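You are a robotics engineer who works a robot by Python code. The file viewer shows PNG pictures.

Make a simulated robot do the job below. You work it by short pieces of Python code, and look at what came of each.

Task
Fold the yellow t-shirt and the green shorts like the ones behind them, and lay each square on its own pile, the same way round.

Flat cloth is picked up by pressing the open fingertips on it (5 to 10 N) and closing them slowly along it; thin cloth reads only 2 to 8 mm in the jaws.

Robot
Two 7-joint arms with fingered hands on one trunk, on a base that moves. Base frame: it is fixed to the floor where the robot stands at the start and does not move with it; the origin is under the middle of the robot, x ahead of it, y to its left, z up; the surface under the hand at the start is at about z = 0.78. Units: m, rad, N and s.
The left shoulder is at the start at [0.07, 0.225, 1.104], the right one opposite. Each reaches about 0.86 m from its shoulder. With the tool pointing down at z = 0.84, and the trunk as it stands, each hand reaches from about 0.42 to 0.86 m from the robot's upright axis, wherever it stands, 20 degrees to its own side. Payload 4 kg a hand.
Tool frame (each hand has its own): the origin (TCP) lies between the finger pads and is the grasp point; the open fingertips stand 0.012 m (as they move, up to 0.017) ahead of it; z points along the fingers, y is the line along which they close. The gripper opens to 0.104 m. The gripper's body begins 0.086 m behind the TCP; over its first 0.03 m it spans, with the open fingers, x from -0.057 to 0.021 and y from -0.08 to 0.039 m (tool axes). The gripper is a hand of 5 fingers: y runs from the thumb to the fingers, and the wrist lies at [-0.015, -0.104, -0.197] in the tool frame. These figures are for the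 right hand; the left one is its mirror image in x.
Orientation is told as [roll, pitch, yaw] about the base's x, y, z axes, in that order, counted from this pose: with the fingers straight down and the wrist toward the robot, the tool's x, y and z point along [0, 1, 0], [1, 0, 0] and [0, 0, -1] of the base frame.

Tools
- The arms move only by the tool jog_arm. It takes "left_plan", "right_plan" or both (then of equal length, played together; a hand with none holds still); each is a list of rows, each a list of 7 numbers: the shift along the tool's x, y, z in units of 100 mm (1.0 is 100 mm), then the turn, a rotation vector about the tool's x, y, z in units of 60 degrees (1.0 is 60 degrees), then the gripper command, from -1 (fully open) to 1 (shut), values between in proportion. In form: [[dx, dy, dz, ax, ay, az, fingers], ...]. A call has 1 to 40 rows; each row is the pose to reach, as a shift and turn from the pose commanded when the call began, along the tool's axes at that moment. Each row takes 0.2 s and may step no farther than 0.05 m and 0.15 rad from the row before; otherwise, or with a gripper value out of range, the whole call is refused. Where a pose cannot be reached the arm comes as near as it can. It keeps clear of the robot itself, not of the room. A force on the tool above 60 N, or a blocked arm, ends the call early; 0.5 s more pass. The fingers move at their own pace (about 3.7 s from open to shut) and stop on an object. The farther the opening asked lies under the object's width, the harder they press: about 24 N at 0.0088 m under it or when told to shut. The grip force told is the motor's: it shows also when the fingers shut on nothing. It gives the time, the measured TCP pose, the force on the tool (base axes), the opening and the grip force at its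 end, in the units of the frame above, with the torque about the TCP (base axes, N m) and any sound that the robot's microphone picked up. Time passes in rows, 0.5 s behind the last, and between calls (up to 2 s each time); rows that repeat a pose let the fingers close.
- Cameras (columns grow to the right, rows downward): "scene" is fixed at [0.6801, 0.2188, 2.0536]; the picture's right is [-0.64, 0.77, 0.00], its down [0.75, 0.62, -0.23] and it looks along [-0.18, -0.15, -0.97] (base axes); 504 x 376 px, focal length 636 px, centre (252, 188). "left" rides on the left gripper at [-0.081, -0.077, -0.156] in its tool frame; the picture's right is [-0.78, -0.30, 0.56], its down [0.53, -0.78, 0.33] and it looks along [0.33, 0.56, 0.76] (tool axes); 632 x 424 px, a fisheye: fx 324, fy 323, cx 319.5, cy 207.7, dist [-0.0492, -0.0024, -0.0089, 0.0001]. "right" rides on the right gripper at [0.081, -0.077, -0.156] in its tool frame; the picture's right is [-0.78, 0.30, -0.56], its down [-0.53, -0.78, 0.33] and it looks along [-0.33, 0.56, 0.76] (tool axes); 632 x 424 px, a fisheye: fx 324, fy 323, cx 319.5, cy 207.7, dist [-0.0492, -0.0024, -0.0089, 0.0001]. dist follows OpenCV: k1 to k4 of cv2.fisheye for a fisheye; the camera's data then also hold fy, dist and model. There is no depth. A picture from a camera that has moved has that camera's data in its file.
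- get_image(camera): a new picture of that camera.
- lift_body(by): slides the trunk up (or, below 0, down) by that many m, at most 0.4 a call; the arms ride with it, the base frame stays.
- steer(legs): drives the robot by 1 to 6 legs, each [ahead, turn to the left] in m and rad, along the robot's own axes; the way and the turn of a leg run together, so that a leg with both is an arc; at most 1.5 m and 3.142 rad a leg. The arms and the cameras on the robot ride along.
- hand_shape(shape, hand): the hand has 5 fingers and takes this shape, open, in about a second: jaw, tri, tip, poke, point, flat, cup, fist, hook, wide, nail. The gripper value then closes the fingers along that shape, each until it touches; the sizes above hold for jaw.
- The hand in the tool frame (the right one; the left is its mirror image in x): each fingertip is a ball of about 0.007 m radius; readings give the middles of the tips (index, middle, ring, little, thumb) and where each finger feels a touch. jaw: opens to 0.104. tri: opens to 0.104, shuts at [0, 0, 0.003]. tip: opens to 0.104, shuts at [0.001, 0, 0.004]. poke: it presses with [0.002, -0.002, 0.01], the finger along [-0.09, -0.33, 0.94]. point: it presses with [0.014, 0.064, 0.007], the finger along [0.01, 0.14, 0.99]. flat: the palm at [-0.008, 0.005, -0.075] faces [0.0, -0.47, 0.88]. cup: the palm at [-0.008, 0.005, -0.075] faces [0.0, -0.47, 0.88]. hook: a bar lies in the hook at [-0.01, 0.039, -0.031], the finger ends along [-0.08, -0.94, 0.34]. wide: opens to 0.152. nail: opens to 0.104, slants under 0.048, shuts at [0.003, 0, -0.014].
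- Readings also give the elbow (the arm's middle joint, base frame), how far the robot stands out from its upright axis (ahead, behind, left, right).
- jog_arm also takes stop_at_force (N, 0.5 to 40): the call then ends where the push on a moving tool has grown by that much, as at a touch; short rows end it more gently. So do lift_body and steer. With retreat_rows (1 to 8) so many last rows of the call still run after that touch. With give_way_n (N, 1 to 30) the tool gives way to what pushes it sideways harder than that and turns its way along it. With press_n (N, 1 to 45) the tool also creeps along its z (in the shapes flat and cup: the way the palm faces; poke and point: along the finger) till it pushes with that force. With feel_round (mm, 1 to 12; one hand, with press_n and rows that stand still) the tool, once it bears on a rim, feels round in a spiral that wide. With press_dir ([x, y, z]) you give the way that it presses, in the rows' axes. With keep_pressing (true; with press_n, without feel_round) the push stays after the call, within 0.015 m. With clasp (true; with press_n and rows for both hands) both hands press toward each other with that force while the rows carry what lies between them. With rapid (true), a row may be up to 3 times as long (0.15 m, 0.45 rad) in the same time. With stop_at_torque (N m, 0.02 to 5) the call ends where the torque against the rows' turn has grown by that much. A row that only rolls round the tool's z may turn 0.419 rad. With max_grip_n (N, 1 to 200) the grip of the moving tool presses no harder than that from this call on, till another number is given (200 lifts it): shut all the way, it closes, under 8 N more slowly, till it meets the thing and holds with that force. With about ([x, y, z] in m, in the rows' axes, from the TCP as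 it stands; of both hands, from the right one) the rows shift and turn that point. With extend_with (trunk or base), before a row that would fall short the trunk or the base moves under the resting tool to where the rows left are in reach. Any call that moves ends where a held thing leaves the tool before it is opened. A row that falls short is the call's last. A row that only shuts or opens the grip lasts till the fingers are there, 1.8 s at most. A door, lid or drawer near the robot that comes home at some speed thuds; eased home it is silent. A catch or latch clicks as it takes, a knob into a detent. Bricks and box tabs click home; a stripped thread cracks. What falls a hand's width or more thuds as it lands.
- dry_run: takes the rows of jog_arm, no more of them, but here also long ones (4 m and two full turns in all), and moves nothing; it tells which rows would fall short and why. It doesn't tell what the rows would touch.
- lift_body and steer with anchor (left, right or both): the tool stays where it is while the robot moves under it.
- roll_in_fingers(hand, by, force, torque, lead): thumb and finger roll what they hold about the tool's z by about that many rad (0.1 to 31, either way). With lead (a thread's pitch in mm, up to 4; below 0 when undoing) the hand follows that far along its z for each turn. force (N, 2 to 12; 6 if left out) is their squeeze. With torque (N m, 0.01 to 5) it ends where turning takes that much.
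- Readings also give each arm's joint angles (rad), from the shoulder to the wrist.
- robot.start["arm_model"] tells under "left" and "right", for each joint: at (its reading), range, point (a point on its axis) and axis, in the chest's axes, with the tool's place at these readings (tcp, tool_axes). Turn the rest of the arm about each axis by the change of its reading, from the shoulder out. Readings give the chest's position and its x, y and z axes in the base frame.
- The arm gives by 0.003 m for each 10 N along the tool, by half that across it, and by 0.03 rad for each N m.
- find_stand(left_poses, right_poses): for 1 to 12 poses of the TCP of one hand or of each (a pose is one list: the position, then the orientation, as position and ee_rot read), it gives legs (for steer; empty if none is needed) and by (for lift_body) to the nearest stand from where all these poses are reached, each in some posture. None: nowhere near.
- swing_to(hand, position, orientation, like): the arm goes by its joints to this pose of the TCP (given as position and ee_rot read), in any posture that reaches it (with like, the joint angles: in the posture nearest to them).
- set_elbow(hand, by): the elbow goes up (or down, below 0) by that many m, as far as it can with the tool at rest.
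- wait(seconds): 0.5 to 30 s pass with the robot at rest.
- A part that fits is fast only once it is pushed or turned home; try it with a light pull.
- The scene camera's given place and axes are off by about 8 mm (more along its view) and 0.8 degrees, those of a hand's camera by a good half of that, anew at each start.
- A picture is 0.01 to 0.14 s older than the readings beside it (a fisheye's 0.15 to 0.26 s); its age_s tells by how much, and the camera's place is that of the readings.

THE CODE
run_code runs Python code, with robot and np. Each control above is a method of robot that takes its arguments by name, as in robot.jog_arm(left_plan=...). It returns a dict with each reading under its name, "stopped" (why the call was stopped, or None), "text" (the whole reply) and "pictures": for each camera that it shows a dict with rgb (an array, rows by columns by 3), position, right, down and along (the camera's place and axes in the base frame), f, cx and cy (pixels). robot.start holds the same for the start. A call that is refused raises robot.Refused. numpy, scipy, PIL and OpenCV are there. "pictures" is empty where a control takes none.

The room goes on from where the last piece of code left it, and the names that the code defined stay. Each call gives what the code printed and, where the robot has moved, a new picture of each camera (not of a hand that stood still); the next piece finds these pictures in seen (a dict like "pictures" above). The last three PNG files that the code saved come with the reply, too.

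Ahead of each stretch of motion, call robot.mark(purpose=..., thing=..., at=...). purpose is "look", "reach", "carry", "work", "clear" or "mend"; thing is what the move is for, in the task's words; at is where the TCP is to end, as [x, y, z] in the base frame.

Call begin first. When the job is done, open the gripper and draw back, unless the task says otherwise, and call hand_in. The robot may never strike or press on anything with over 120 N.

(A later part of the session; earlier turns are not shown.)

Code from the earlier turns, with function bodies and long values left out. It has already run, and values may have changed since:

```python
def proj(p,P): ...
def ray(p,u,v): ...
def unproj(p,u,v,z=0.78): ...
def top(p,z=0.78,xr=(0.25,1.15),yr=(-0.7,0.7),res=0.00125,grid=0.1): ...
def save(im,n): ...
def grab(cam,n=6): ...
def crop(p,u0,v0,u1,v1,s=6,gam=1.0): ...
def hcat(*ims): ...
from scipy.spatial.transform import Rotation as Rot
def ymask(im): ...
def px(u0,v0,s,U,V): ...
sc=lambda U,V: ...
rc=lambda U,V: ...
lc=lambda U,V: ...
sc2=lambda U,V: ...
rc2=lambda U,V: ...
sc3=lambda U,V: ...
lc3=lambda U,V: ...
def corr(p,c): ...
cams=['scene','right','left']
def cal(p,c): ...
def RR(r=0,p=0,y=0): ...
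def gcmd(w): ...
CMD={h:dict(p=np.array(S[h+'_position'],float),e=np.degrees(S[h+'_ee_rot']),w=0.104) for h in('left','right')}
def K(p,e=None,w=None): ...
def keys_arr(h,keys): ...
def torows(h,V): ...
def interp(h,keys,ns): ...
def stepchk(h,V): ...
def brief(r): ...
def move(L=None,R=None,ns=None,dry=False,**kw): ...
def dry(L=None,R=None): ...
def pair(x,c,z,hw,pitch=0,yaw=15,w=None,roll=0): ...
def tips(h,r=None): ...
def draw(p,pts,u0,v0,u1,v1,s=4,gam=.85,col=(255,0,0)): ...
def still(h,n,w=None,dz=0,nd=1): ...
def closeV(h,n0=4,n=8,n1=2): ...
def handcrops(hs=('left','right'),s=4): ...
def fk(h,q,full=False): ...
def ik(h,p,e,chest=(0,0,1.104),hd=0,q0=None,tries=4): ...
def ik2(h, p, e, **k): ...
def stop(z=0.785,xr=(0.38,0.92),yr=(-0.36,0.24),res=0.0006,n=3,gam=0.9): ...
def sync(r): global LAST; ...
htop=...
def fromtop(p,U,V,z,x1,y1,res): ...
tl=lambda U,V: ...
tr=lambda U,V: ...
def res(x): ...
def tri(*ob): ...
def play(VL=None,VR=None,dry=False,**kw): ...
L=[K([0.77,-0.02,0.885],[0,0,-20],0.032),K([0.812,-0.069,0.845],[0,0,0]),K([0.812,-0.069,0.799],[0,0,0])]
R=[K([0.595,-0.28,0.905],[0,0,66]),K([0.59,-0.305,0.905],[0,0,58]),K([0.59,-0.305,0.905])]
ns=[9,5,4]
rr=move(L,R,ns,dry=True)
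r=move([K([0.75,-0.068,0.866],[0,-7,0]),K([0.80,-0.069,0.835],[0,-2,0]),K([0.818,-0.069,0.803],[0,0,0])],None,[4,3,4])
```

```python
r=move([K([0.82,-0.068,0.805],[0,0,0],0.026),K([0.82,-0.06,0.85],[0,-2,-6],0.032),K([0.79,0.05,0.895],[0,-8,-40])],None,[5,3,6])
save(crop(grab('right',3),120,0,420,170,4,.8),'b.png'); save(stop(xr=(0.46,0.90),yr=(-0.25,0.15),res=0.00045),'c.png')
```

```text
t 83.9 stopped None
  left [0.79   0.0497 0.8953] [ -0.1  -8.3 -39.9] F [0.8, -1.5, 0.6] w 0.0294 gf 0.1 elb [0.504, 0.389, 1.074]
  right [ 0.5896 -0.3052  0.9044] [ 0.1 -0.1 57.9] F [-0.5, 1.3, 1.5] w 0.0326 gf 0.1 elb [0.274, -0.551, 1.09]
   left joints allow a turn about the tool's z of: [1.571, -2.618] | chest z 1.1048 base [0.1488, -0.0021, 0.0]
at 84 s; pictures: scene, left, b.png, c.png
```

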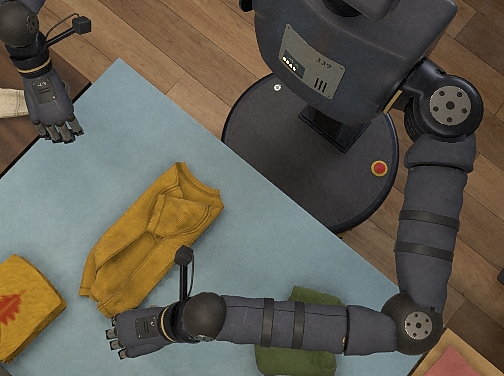

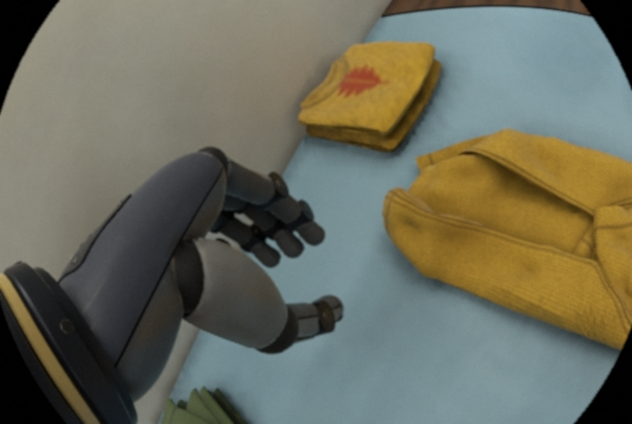

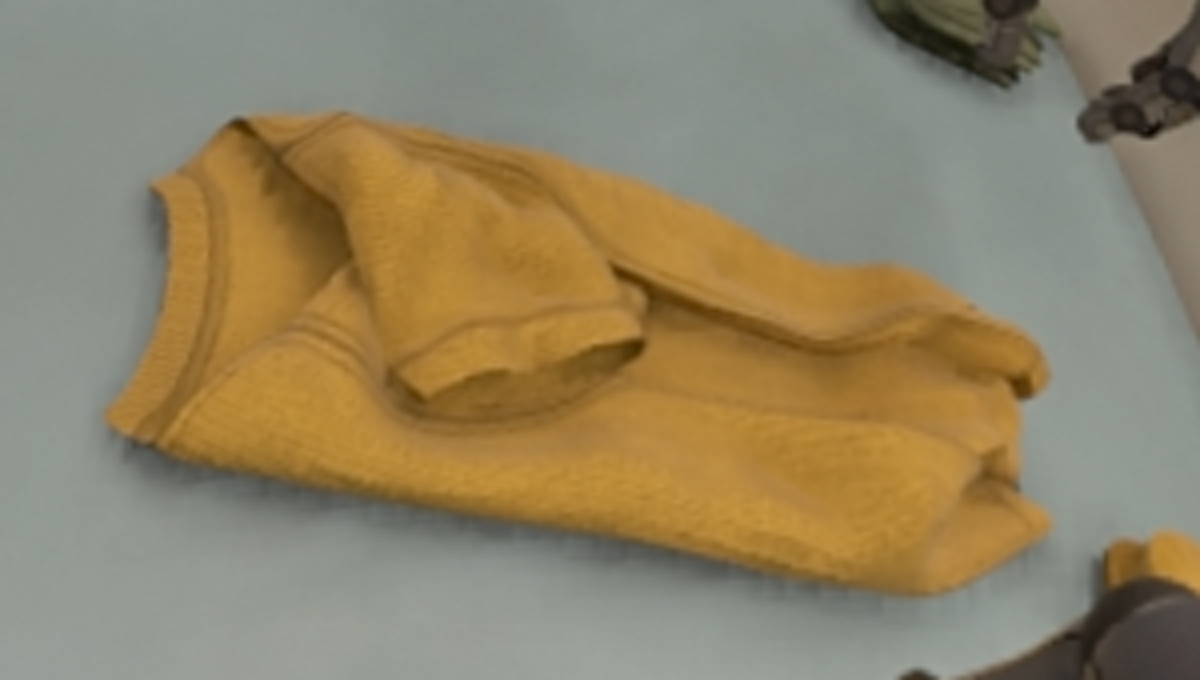

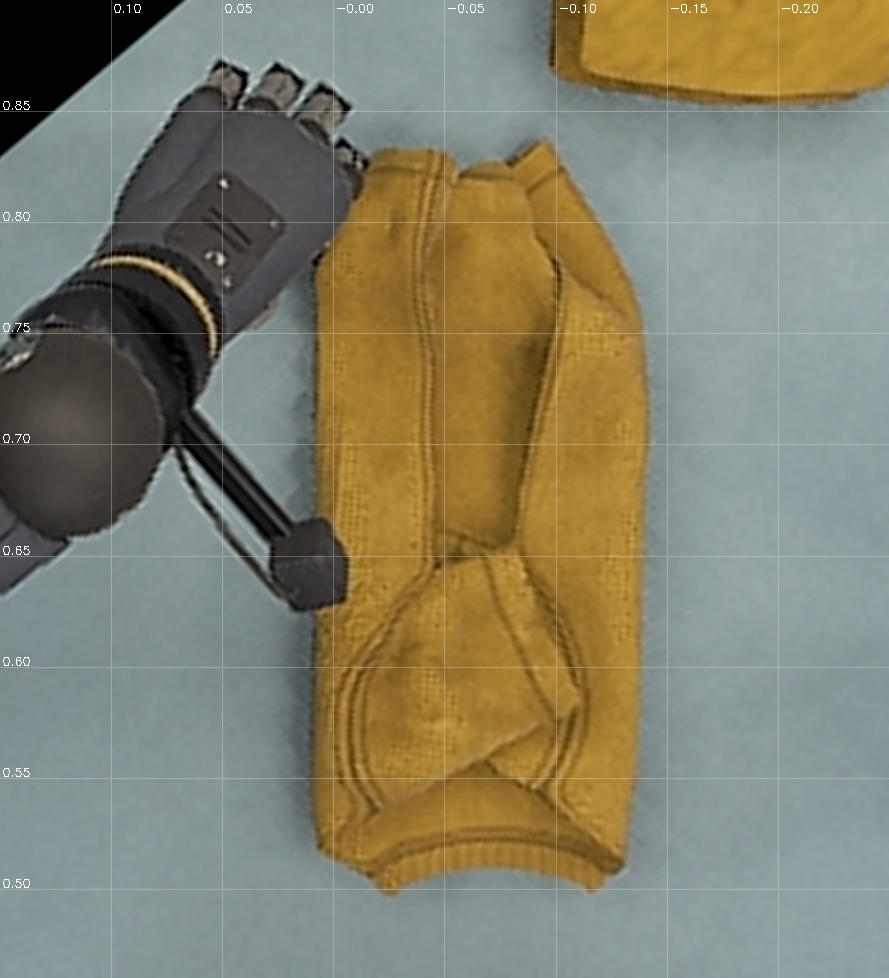

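```python
G={k:cal(grab(k,8),k) for k in cams}
save(crop(G['left'],370,115,560,300,6,.8),'a.png')
save(crop(G['right'],300,55,400,160,9,.8),'b.png')
save(crop(G['scene'],70,230,160,325,10,.8),'c.png')
```

```text
at 84 s; pictures: a.png, b.png, c.png
```

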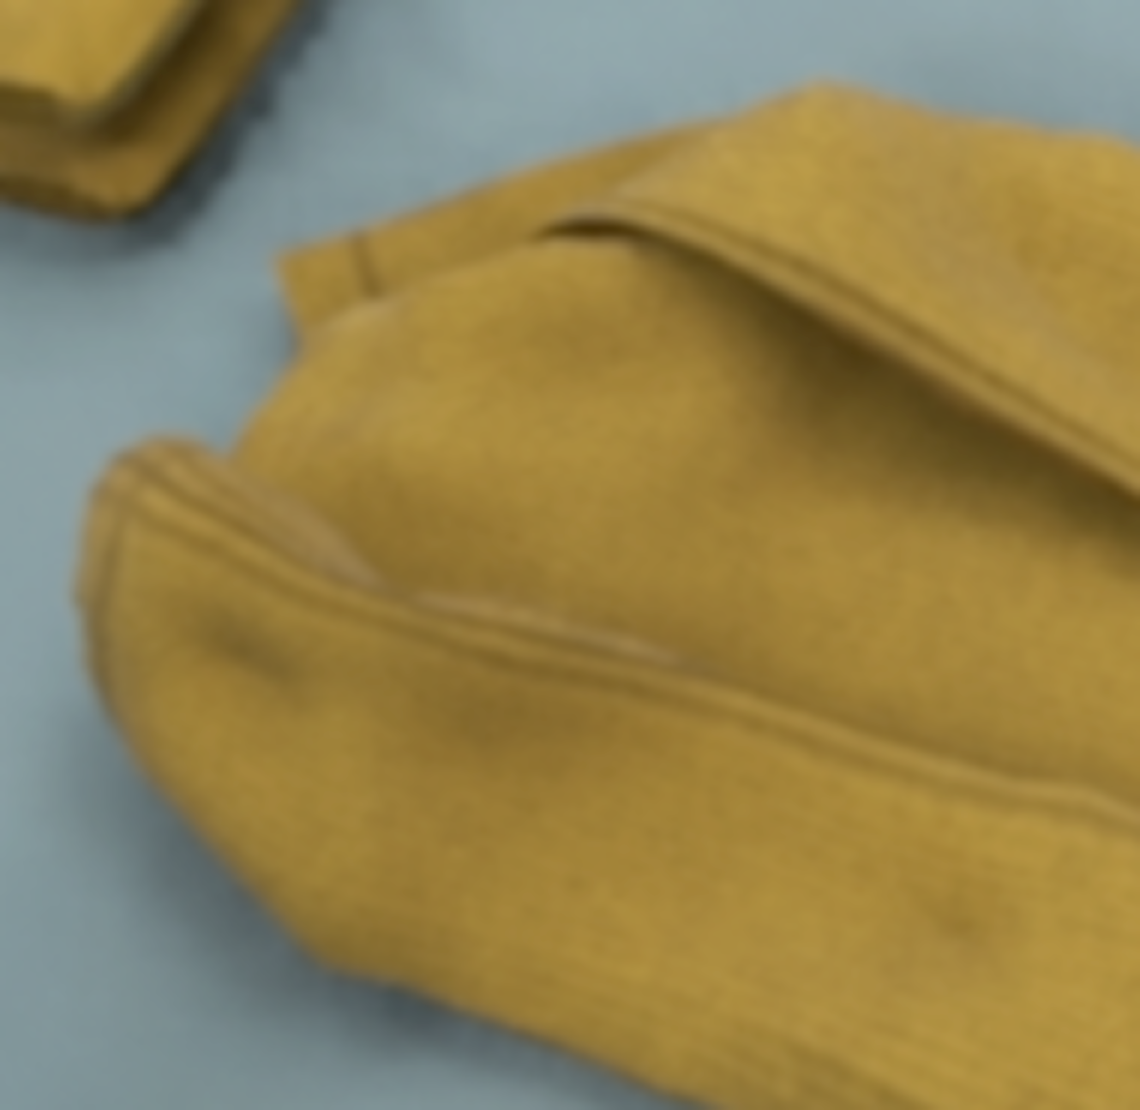

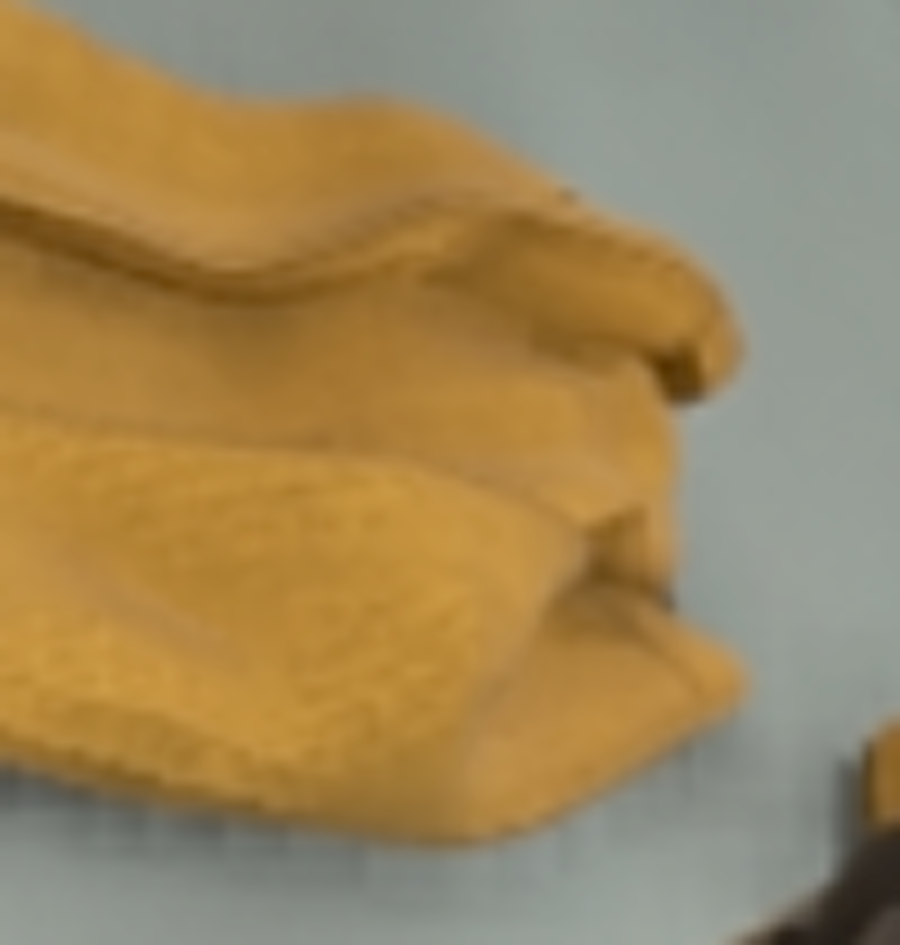

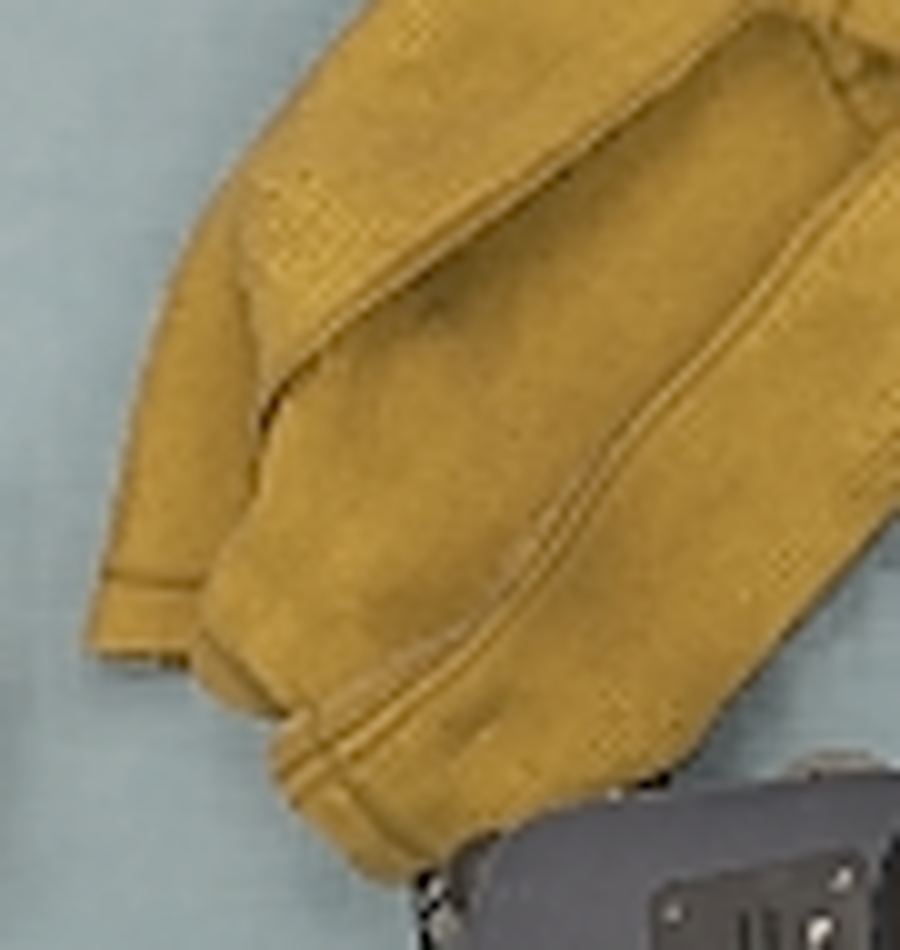

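```python
def EE(yaw,leanx=0,pitch=0):
    return (Rot.from_euler('y',pitch,degrees=True)*Rot.from_euler('x',leanx,degrees=True)*Rot.from_euler('z',yaw,degrees=True)).as_euler('xyz',degrees=True)
print(tri((G['left'],px(370,115,6,275,258)),(G['right'],px(300,55,9,748,690)),(G['scene'],px(70,230,10,85,657))))
print(tri((G['left'],px(370,115,6,78,600)),(G['scene'],px(70,230,10,385,885))))
print(tri((G['left'],px(370,115,6,135,450)),(G['scene'],px(70,230,10,287,790))))
L=[K([0.808,-0.010,0.86],EE(-22,-12)),K([0.808,-0.016,0.795],EE(-22,-12)),K([0.80,-0.004,0.825],EE(-12,-17)),K([0.68,-0.004,0.89],EE(-12,-17,-6)),K([0.56,-0.002,0.83],EE(-12,-17,-12)),K([0.52,-0.002,0.825],EE(-12,-17,0))]
R=[K([0.80,-0.125,0.87],EE(33,12)),K([0.811,-0.109,0.795],EE(33,12)),K([0.80,-0.124,0.825],EE(12,17)),K([0.68,-0.124,0.89],EE(12,17,-6)),K([0.56,-0.122,0.83],EE(12,17,-12)),K([0.52,-0.122,0.825],EE(12,17,0))]
dry(L,R)
```

```text
(array([ 0.8373, -0.0933,  0.7874]), [[-1.8, -1.5], [-1.0, 0.3], [0.5, -0.1]])
(array([ 0.8293, -0.0177,  0.8055]), [[-1.2, 2.2], [-0.7, -0.9]])
(array([ 0.828 , -0.0421,  0.8103]), [[-0.6, 0.9], [-0.2, -0.4]])
right hand would fall short: row 6 (row 6: joint 4 at its end (1 is at the shoulder); short by 0.031 m and 0.157 rad; the last pose is in reach with the trunk moved by 0.05 m; with extend_with the robot looks for a place from which the rows are in reach)
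left fingertips at the last pose, as now bent (base frame): [[0.541, -0.013, 0.824], [0.545, 0.003, 0.819], [0.549, 0.02, 0.818], [0.554, 0.037, 0.825], [0.497, 0.003, 0.82]]
right fingertips at the last pose, as now bent (base frame): [[0.542, -0.11, 0.825], [0.546, -0.126, 0.82], [0.549, -0.143, 0.819], [0.554, -0.16, 0.826], [0.495, -0.126, 0.821]]
at 84 s; pictures: scene
```

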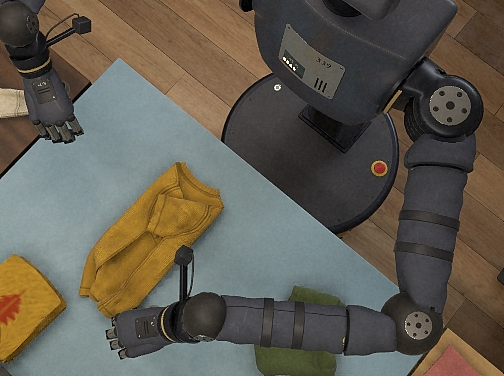

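```python
robot.mark(purpose='reach',thing='yellow t-shirt',at=[0.811,-0.109,0.795])
r=robot.hand_shape(shape='tri',hand='right'); r=robot.hand_shape(shape='tri',hand='left'); LAST=r
print(r['left_fingertips'],r['right_fingertips'],r['left_grip_width'])
for h in CMD: CMD[h]['w']=0.104
L=[K([0.80,0.02,0.885],EE(-28,-8,-3),0.06),K([0.807,-0.011,0.85],EE(-22,-12),0.034),K([0.807,-0.013,0.815],EE(-22,-12))]
R=[K([0.745,-0.185,0.89],EE(42,8),0.06),K([0.808,-0.113,0.85],EE(33,12),0.034),K([0.811,-0.108,0.815],EE(33,12))]
ns=[8,6,3]
rr=move(L,R,ns,dry=True)
if 'every row is in reach' in rr['text']:
    r=move(L,R,ns)
    print(tips('left').round(3),tips('right').round(3))
    ims=[]
    for h in('left','right'):
        T=tips(h)[[0,1,4]]; Gd=T.copy(); Gd[:,2]=0.79
        ims.append(draw(cal(grab(h,2),h),[(T,(255,0,0)),(Gd,(0,0,255))],225,170,405,360))
    save(hcat(*ims),'a.png')
```

```text
[[-0.0081, 0.0548, 0.0041], [0.0094, 0.0575, 0.0044], [0.0252, -0.0063, -0.0524], [0.0358, -0.0093, -0.0583], [-0.0001, -0.0586, 0.0013]] [[0.0085, 0.0594, 0.0032], [-0.0095, 0.0589, 0.0038], [-0.025, -0.0076, -0.0549], [-0.037, -0.0081, -0.0615], [-0.0001, -0.0599, 0.002]] 0.0979
{'left': (np.float64(0.015), 0.037), 'right': (np.float64(0.033), 0.052)}
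every row is in reach
left fingertips at the last pose, as now bent (base frame): [[0.854, -0.041, 0.816], [0.865, -0.027, 0.814], [0.81, 0.024, 0.862], [0.812, 0.035, 0.865], [0.751, 0.009, 0.808]]
right fingertips at the last pose, as now bent (base frame): [[0.855, -0.068, 0.82], [0.865, -0.083, 0.816], [0.819, -0.143, 0.864], [0.824, -0.155, 0.867], [0.76, -0.139, 0.806]]
t 89.9 stopped None
  left [ 0.8072 -0.0131  0.8147] [-11.2  -4.6 -21.5] F [2.0, 0.3, 1.4] w 0.0352 gf 0.0 elb [0.525, 0.324, 1.028]
  right [ 0.8108 -0.1074  0.815 ] [ 9.8 -6.3 32.7] F [-0.7, 2.8, 0.5] w 0.0336 gf 0.0 elb [0.4821, -0.4, 1.01]
   left joints allow a turn about the tool's z of: [1.222, -1.745] | right joints allow a turn about the tool's z of: [2.443, -1.047] | chest z 1.1045 base [0.1488, -0.0021, 0.0]
[[ 0.826 -0.031  0.814]
 [ 0.833 -0.014  0.812]
 [ 0.809  0.024  0.864]
 [ 0.813  0.035  0.867]
 [ 0.784 -0.005  0.81 ]] [[ 0.826 -0.087  0.816]
 [ 0.836 -0.102  0.813]
 [ 0.818 -0.143  0.864]
 [ 0.824 -0.153  0.869]
 [ 0.791 -0.119  0.809]]
at 90 s; pictures: scene, right, left, a.png
```

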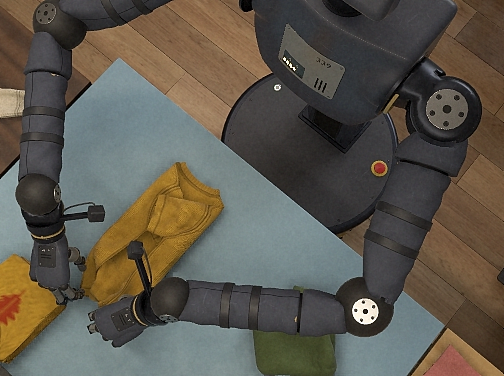

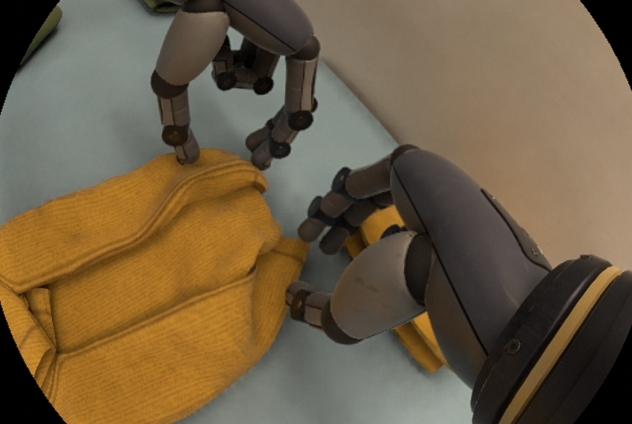

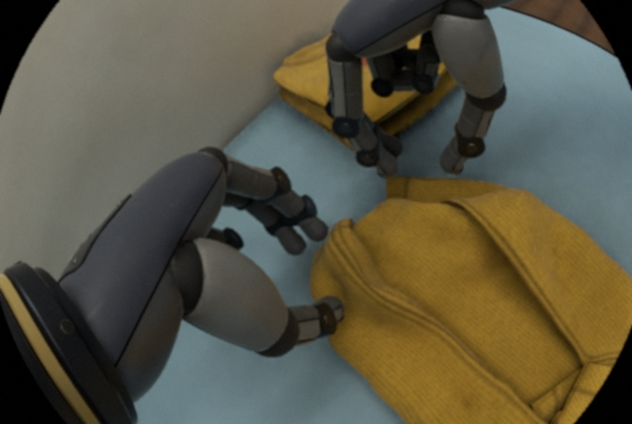

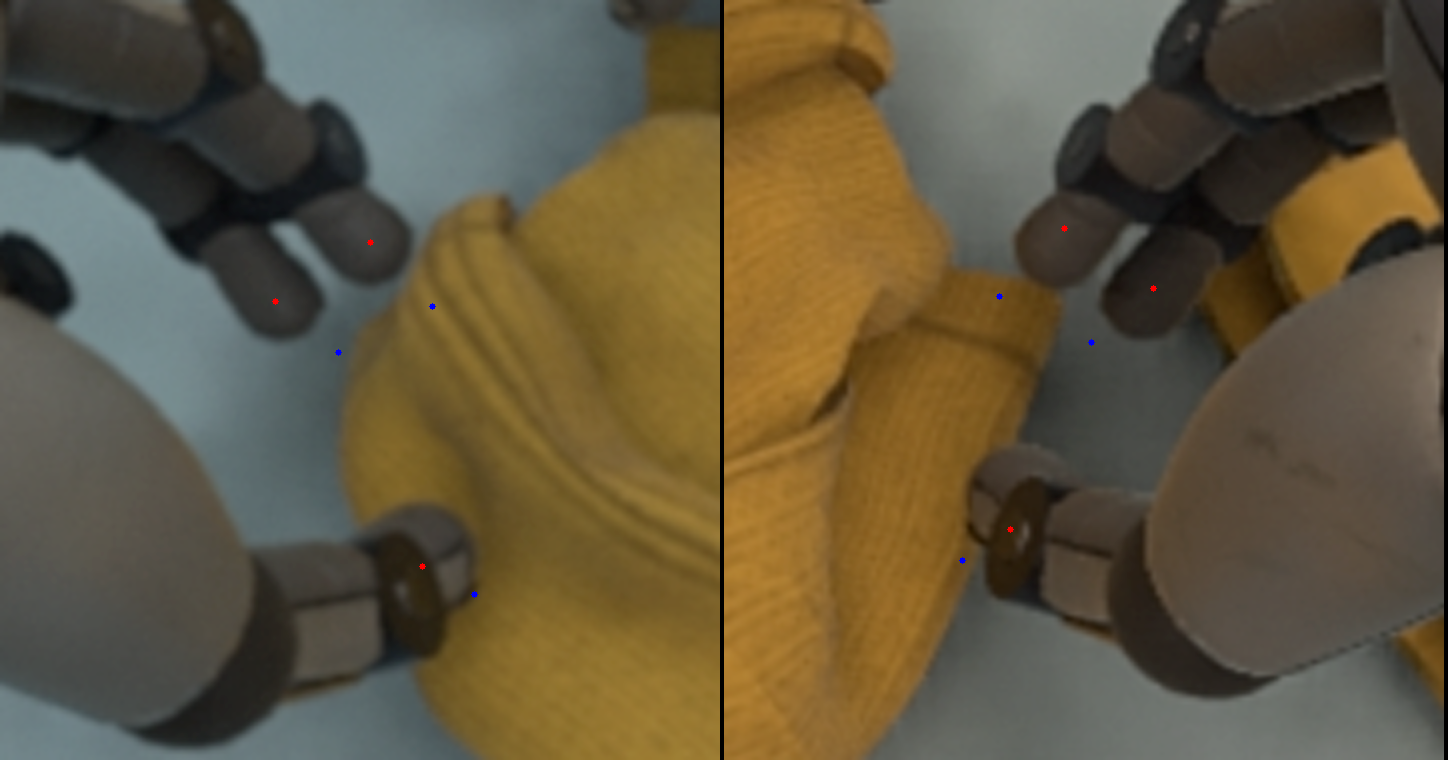

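```python
L=[K([0.804,-0.015,0.799],EE(-22,-12,4))]; R=[K([0.808,-0.103,0.799],EE(33,12,6))]
rr=move(L,R,[3],dry=True)
if 'every row is in reach' in rr['text']:
    r=move(L,R,[3])
    r=play(closeV('left',5,6,2),closeV('right',5,6,2),press_n=8)
    save(handcrops(),'a.png')
```

```text
{'left': (np.float64(0.008), 0.034), 'right': (np.float64(0.008), 0.05)}
every row is in reach
left fingertips at the last pose, as now bent (base frame): [[0.823, -0.032, 0.797], [0.829, -0.016, 0.794], [0.81, 0.022, 0.848], [0.814, 0.034, 0.85], [0.78, -0.006, 0.796]]
right fingertips at the last pose, as now bent (base frame): [[0.823, -0.082, 0.798], [0.833, -0.097, 0.794], [0.821, -0.139, 0.847], [0.826, -0.15, 0.851], [0.787, -0.115, 0.796]]
t 91.0 stopped None
  left [ 0.804  -0.0149  0.7987] [-12.7  -0.6 -21.4] F [1.7, 0.8, 1.2] w 0.0352 gf 0.0 elb [0.5271, 0.314, 1.023]
  right [ 0.8079 -0.1027  0.7993] [13.5 -1.3 32.5] F [-0.9, 1.8, 1.8] w 0.0336 gf 0.0 elb [0.491, -0.385, 1.005]
   left joints allow a turn about the tool's z of: [1.222, -1.571] | right joints allow a turn about the tool's z of: [2.094, -0.873] | chest z 1.1045 base [0.1488, -0.0021, 0.0]
t 95.5 stopped None
  left [ 0.8029 -0.0173  0.7922] [-12.7  -1.1 -21.4] F [2.1, 1.2, 8.3] w 0.0064 gf 24.5 elb [0.526, 0.311, 1.018]
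  right [ 0.8068 -0.0995  0.792 ] [13.3 -1.9 32.4] F [0.1, 0.3, 9.7] w 0.009 gf 24.0 elb [0.49, -0.382, 1.0]
   left joints allow a turn about the tool's z of: [1.222, -1.571] | right joints allow a turn about the tool's z of: [2.094, -0.873] | chest z 1.1046 base [0.1488, -0.0021, 0.0]
at 96 s; pictures: scene, right, left, a.png
```

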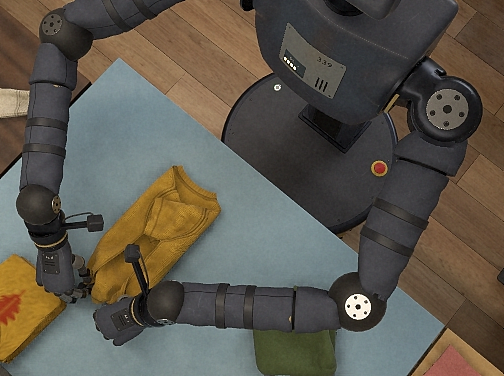

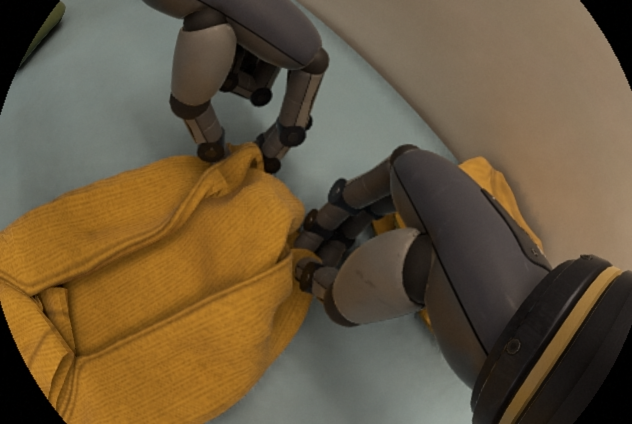

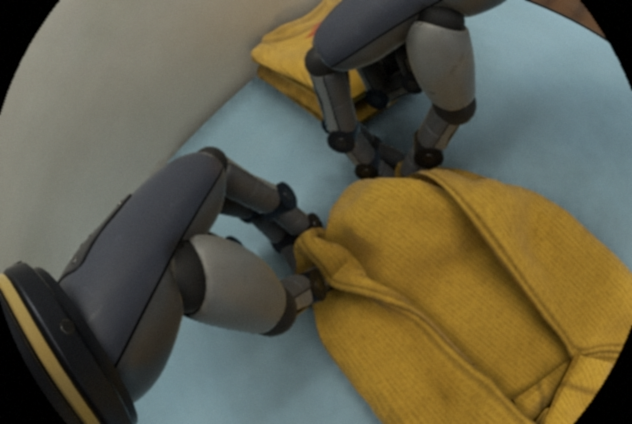

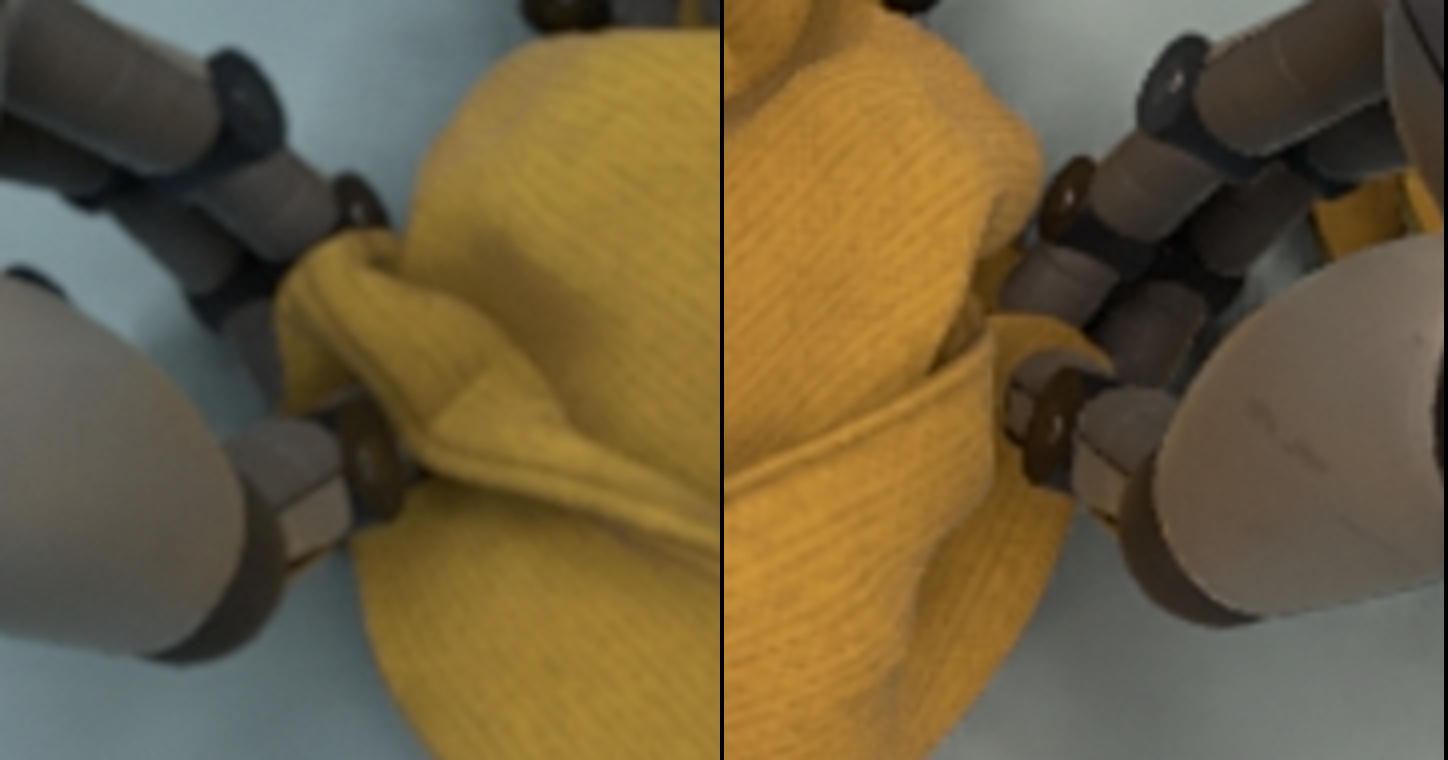

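```python
robot.mark(purpose='work',thing='yellow t-shirt',at=[0.797,-0.131,0.835])
L=[K([0.803,-0.013,0.818],EE(-19,-14,3)),K([0.797,-0.003,0.835],EE(-12,-15,0))]
R=[K([0.805,-0.107,0.818],EE(27,14,4)),K([0.797,-0.131,0.835],EE(12,15,0))]
r=move(L,R,[3,5])
save(stop(xr=(0.46,0.90),yr=(-0.25,0.15),res=0.00045),'c.png')
```

```text
t 97.8 stopped None
  left [ 0.797  -0.0026  0.8319] [-14.5  -2.8 -11.6] F [1.2, -0.6, -0.1] w 0.0045 gf 23.8 elb [0.52, 0.337, 1.028]
  right [ 0.797  -0.1318  0.8316] [14.5 -3.2 11.5] F [-1.9, 2.4, 0.6] w 0.0022 gf 24.0 elb [0.466, -0.425, 1.015]
   left joints allow a turn about the tool's z of: [1.571, -1.745] | right joints allow a turn about the tool's z of: [2.269, -1.745] | chest z 1.1045 base [0.1488, -0.0021, 0.0]
at 98 s; pictures: scene, right, left, c.png
```

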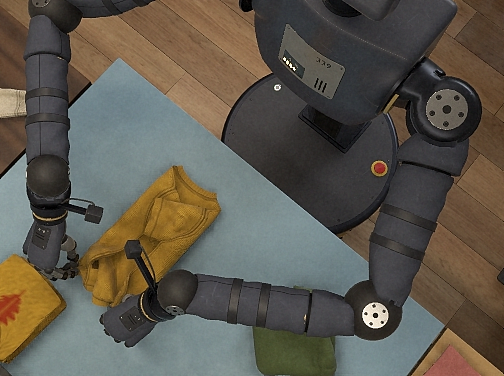

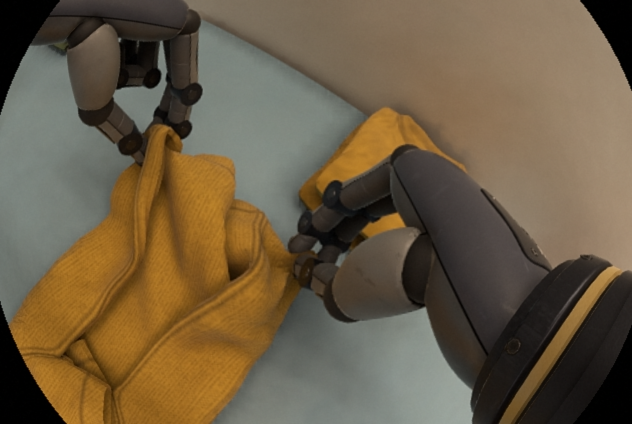

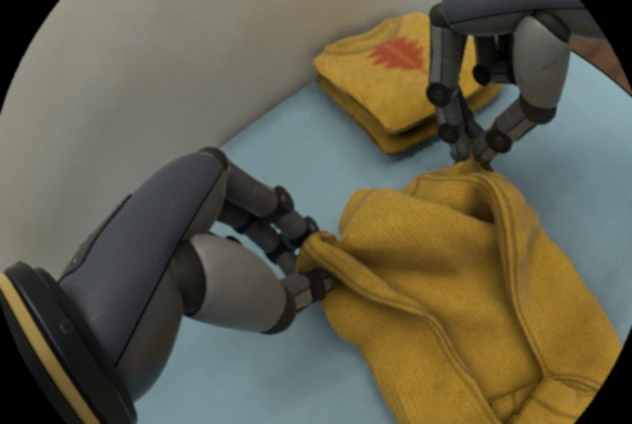

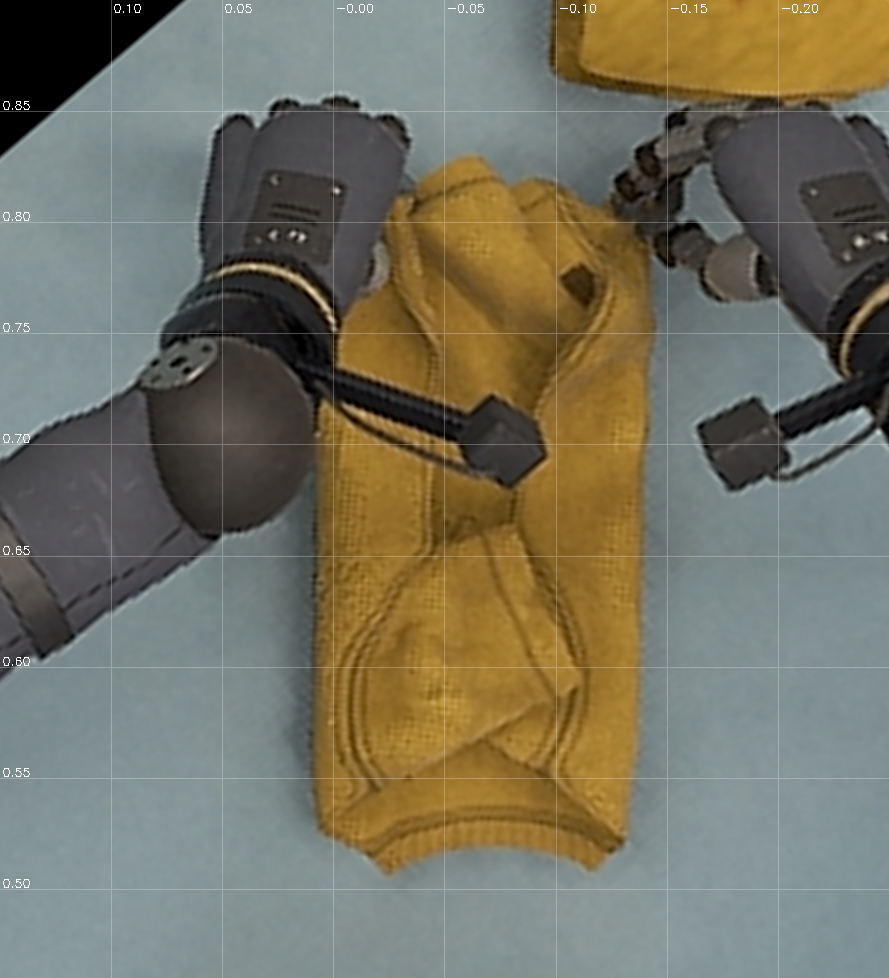

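```python
L=[K([0.765,0.013,0.885],EE(-10,-15,-4))]
R=[K([0.765,-0.148,0.885],EE(10,15,-4))]
r=move(L,R,[5])
save(stop(xr=(0.46,0.90),yr=(-0.25,0.15),res=0.00045),'c.png')
```

```text
t 101.7 stopped None
  left [0.7654 0.0122 0.8849] [-14.4  -6.4  -9.8] F [0.2, -2.6, -0.9] w 0.0038 gf 24.1 elb [0.51, 0.372, 1.049]
  right [ 0.7645 -0.1477  0.8851] [14.2 -6.2  9.9] F [-0.1, 3.5, -0.3] w 0.0003 gf 23.9 elb [0.443, -0.459, 1.038]
   left joints allow a turn about the tool's z of: [2.269, -2.443] | right joints allow a turn about the tool's z of: [2.618, -2.967] | chest z 1.1048 base [0.1488, -0.0021, 0.0]
at 102 s; pictures: scene, right, left, c.png
```

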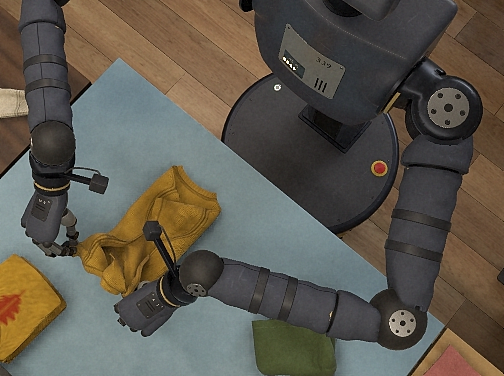

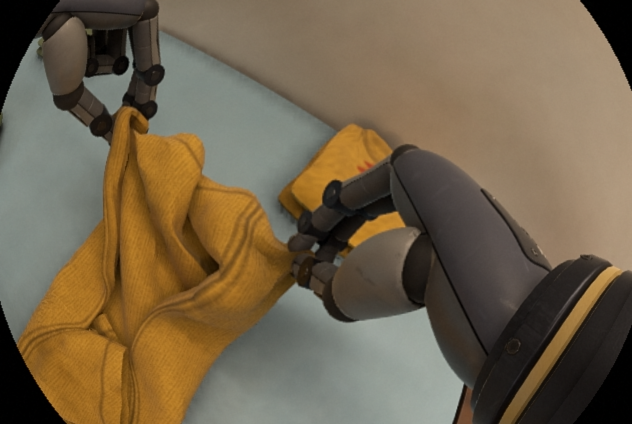

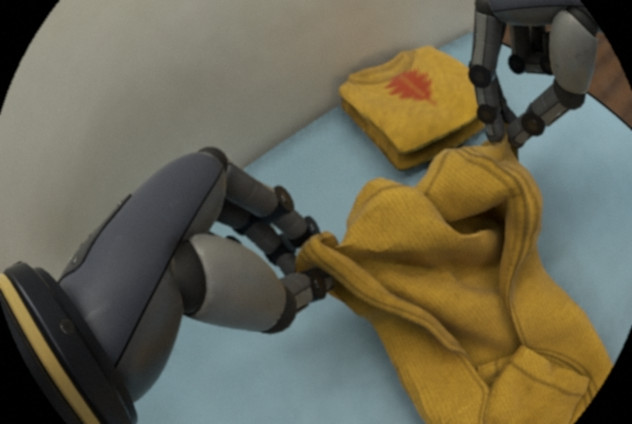

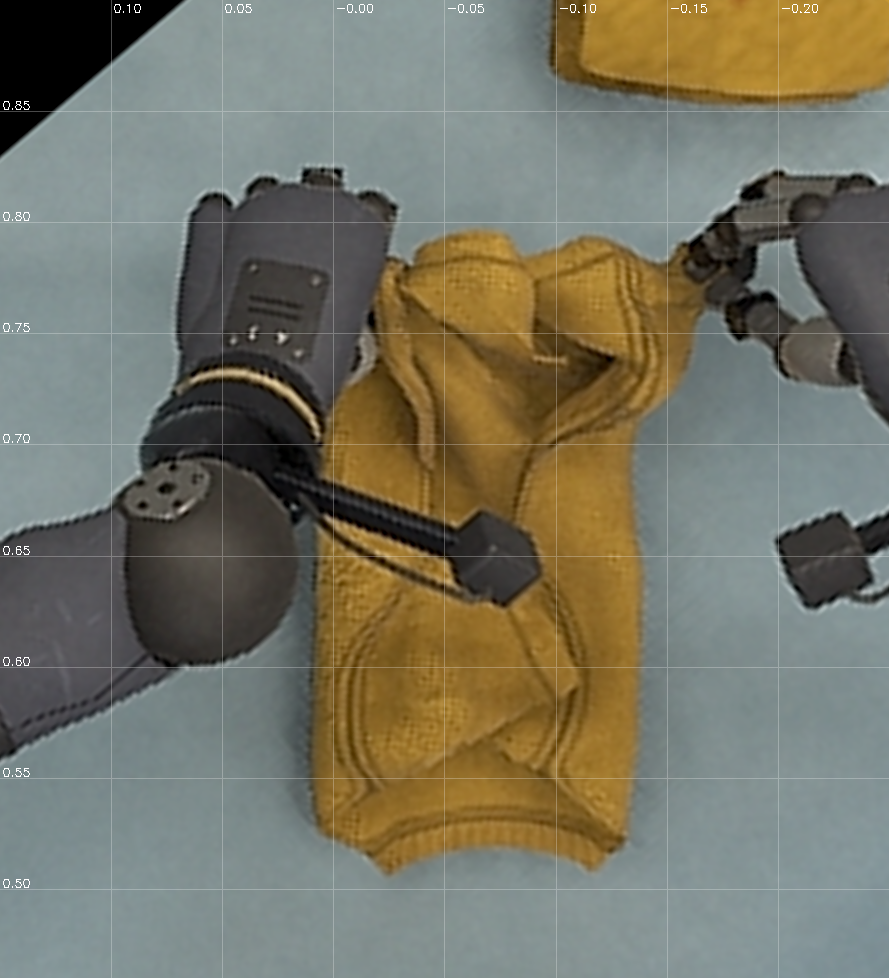

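```python
print(CMD)
H={k:cal(grab(k,6),k) for k in cams}
save(crop(H['left'],285,125,615,424,3,.8),'a.png')
save(crop(H['right'],10,95,340,424,3,.8),'b.png')
save(crop(H['scene'],65,155,230,305,6,.8),'c.png')
```

```text
{'left': {'p': array([0.7654, 0.0122, 0.8849]), 'e': array([-14.10672559,  -6.51888485,  -9.71938035]), 'w': 0.0}, 'right': {'p': array([ 0.7645, -0.1477,  0.8851]), 'e': array([14.10672559, -6.51888485,  9.71938035]), 'w': 0.0}}
at 102 s; pictures: a.png, b.png, c.png
```

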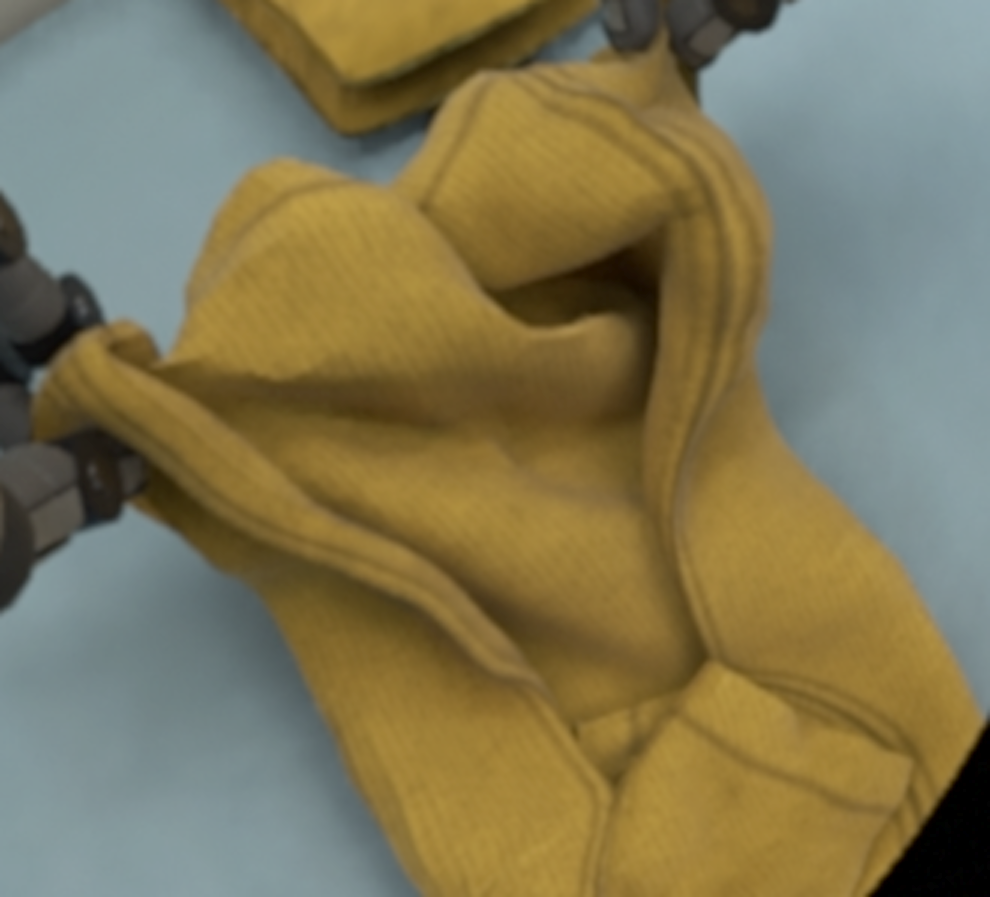

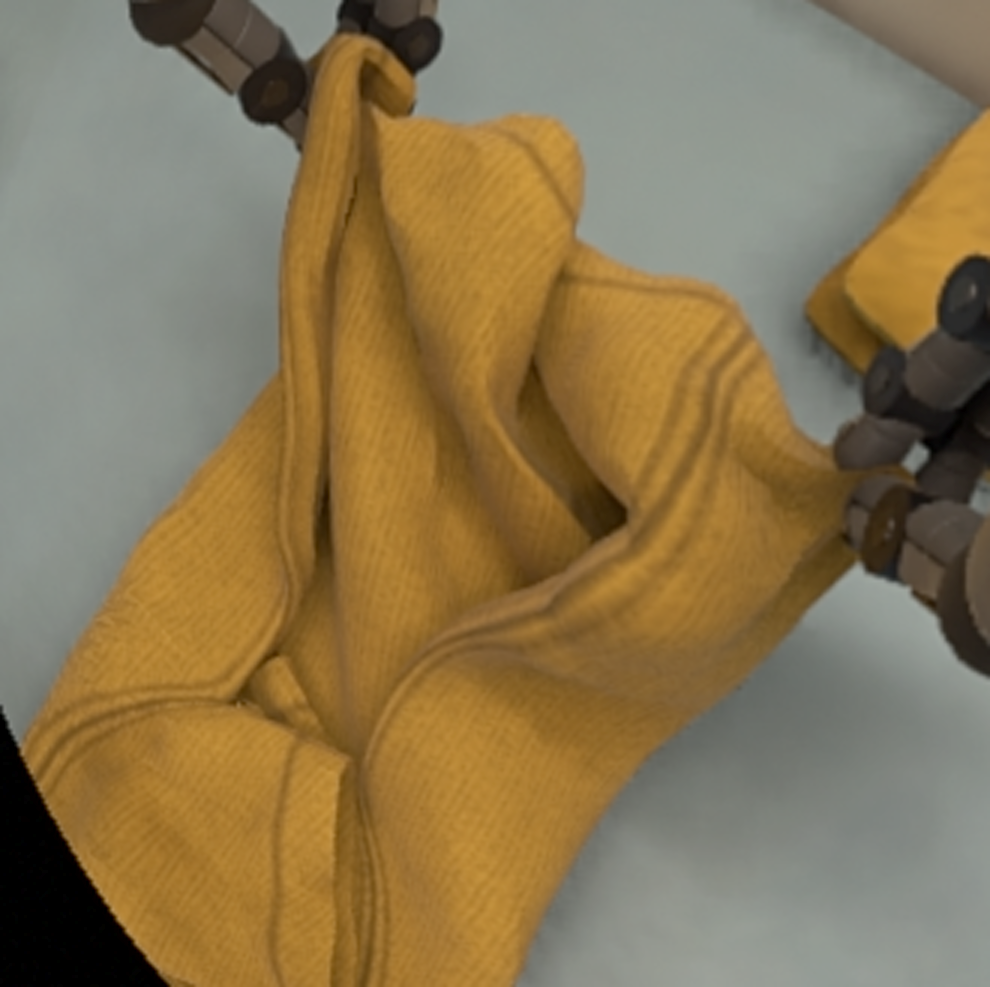

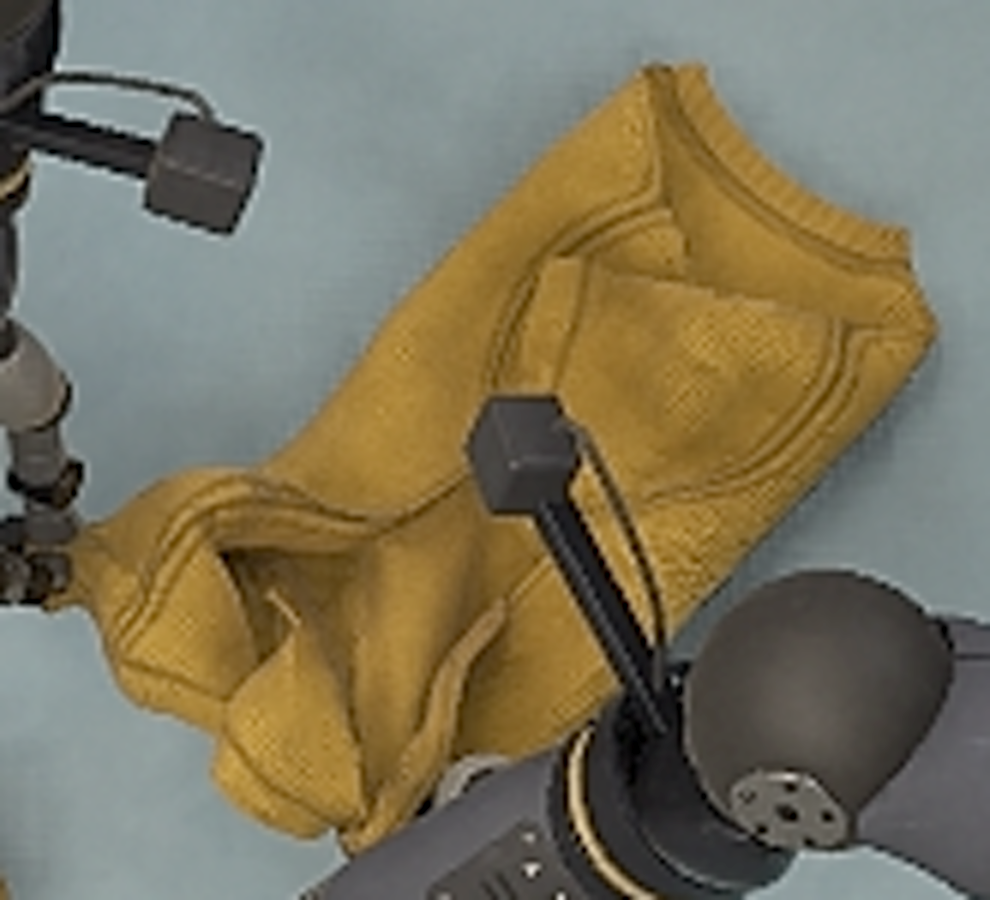

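```python
cy=-0.064
def two(x,z,hw,yaw,lean,pitch,w=None,c=None):
    c=cy if c is None else c
    return K([x,c+hw,z],EE(-yaw,-lean,pitch),w),K([x,c-hw,z],EE(yaw,lean,pitch),w)
ks=[two(0.705,0.902,0.072,10,15,-7),two(0.64,0.893,0.069,10,15,-10),two(0.598,0.862,0.067,10,15,-12),two(0.582,0.838,0.066,10,15,-12)]
L=[k[0] for k in ks]; R=[k[1] for k in ks]; ns=[4,3,3,3]
rr=move(L,R,ns,dry=True)
if 'every row is in reach' in rr['text']:
    robot.mark(purpose='work',thing='yellow t-shirt',at=[0.582,cy-0.066,0.838])
    r=move(L,R,ns)
    save(stop(z=0.795,xr=(0.46,0.90),yr=(-0.25,0.15),res=0.00045),'c.png')
    save(hcat(htop('left',z=0.80,xr=(0.46,0.80),yr=(-0.2,0.08),res=0.0005),htop('right',z=0.80,xr=(0.46,0.80),yr=(-0.2,0.08),res=0.0005)),'b.png')
```

```text
{'left': (np.float64(0.024), 0.019), 'right': (np.float64(0.024), 0.019)}
every row is in reach
left fingertips at the last pose, as now bent (base frame): [[0.591, -0.006, 0.838], [0.59, 0.013, 0.835], [0.571, 0.044, 0.894], [0.571, 0.057, 0.896], [0.576, 0.002, 0.835]]
right fingertips at the last pose, as now bent (base frame): [[0.589, -0.117, 0.839], [0.589, -0.134, 0.835], [0.571, -0.172, 0.894], [0.571, -0.185, 0.895], [0.579, -0.127, 0.837]]
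t 104.8 stopped None
  left [0.5814 0.0026 0.8385] [-12.6 -14.1  -9.8] F [2.4, 0.3, 2.2] w 0.0038 gf 24.3 elb [0.481, 0.393, 0.994]
  right [ 0.582  -0.1305  0.838 ] [ 12.9 -14.2  10. ] F [-1.3, 1.6, 0.3] w 0.0003 gf 24.3 elb [0.354, -0.51, 1.007]
   left joints allow a turn about the tool's z of: [4.014, -1.396] | right joints allow a turn about the tool's z of: [1.571, -0.698] | chest z 1.105 base [0.1488, -0.0021, 0.0]
at 106 s; pictures: scene, right, left, c.png, b.png
```

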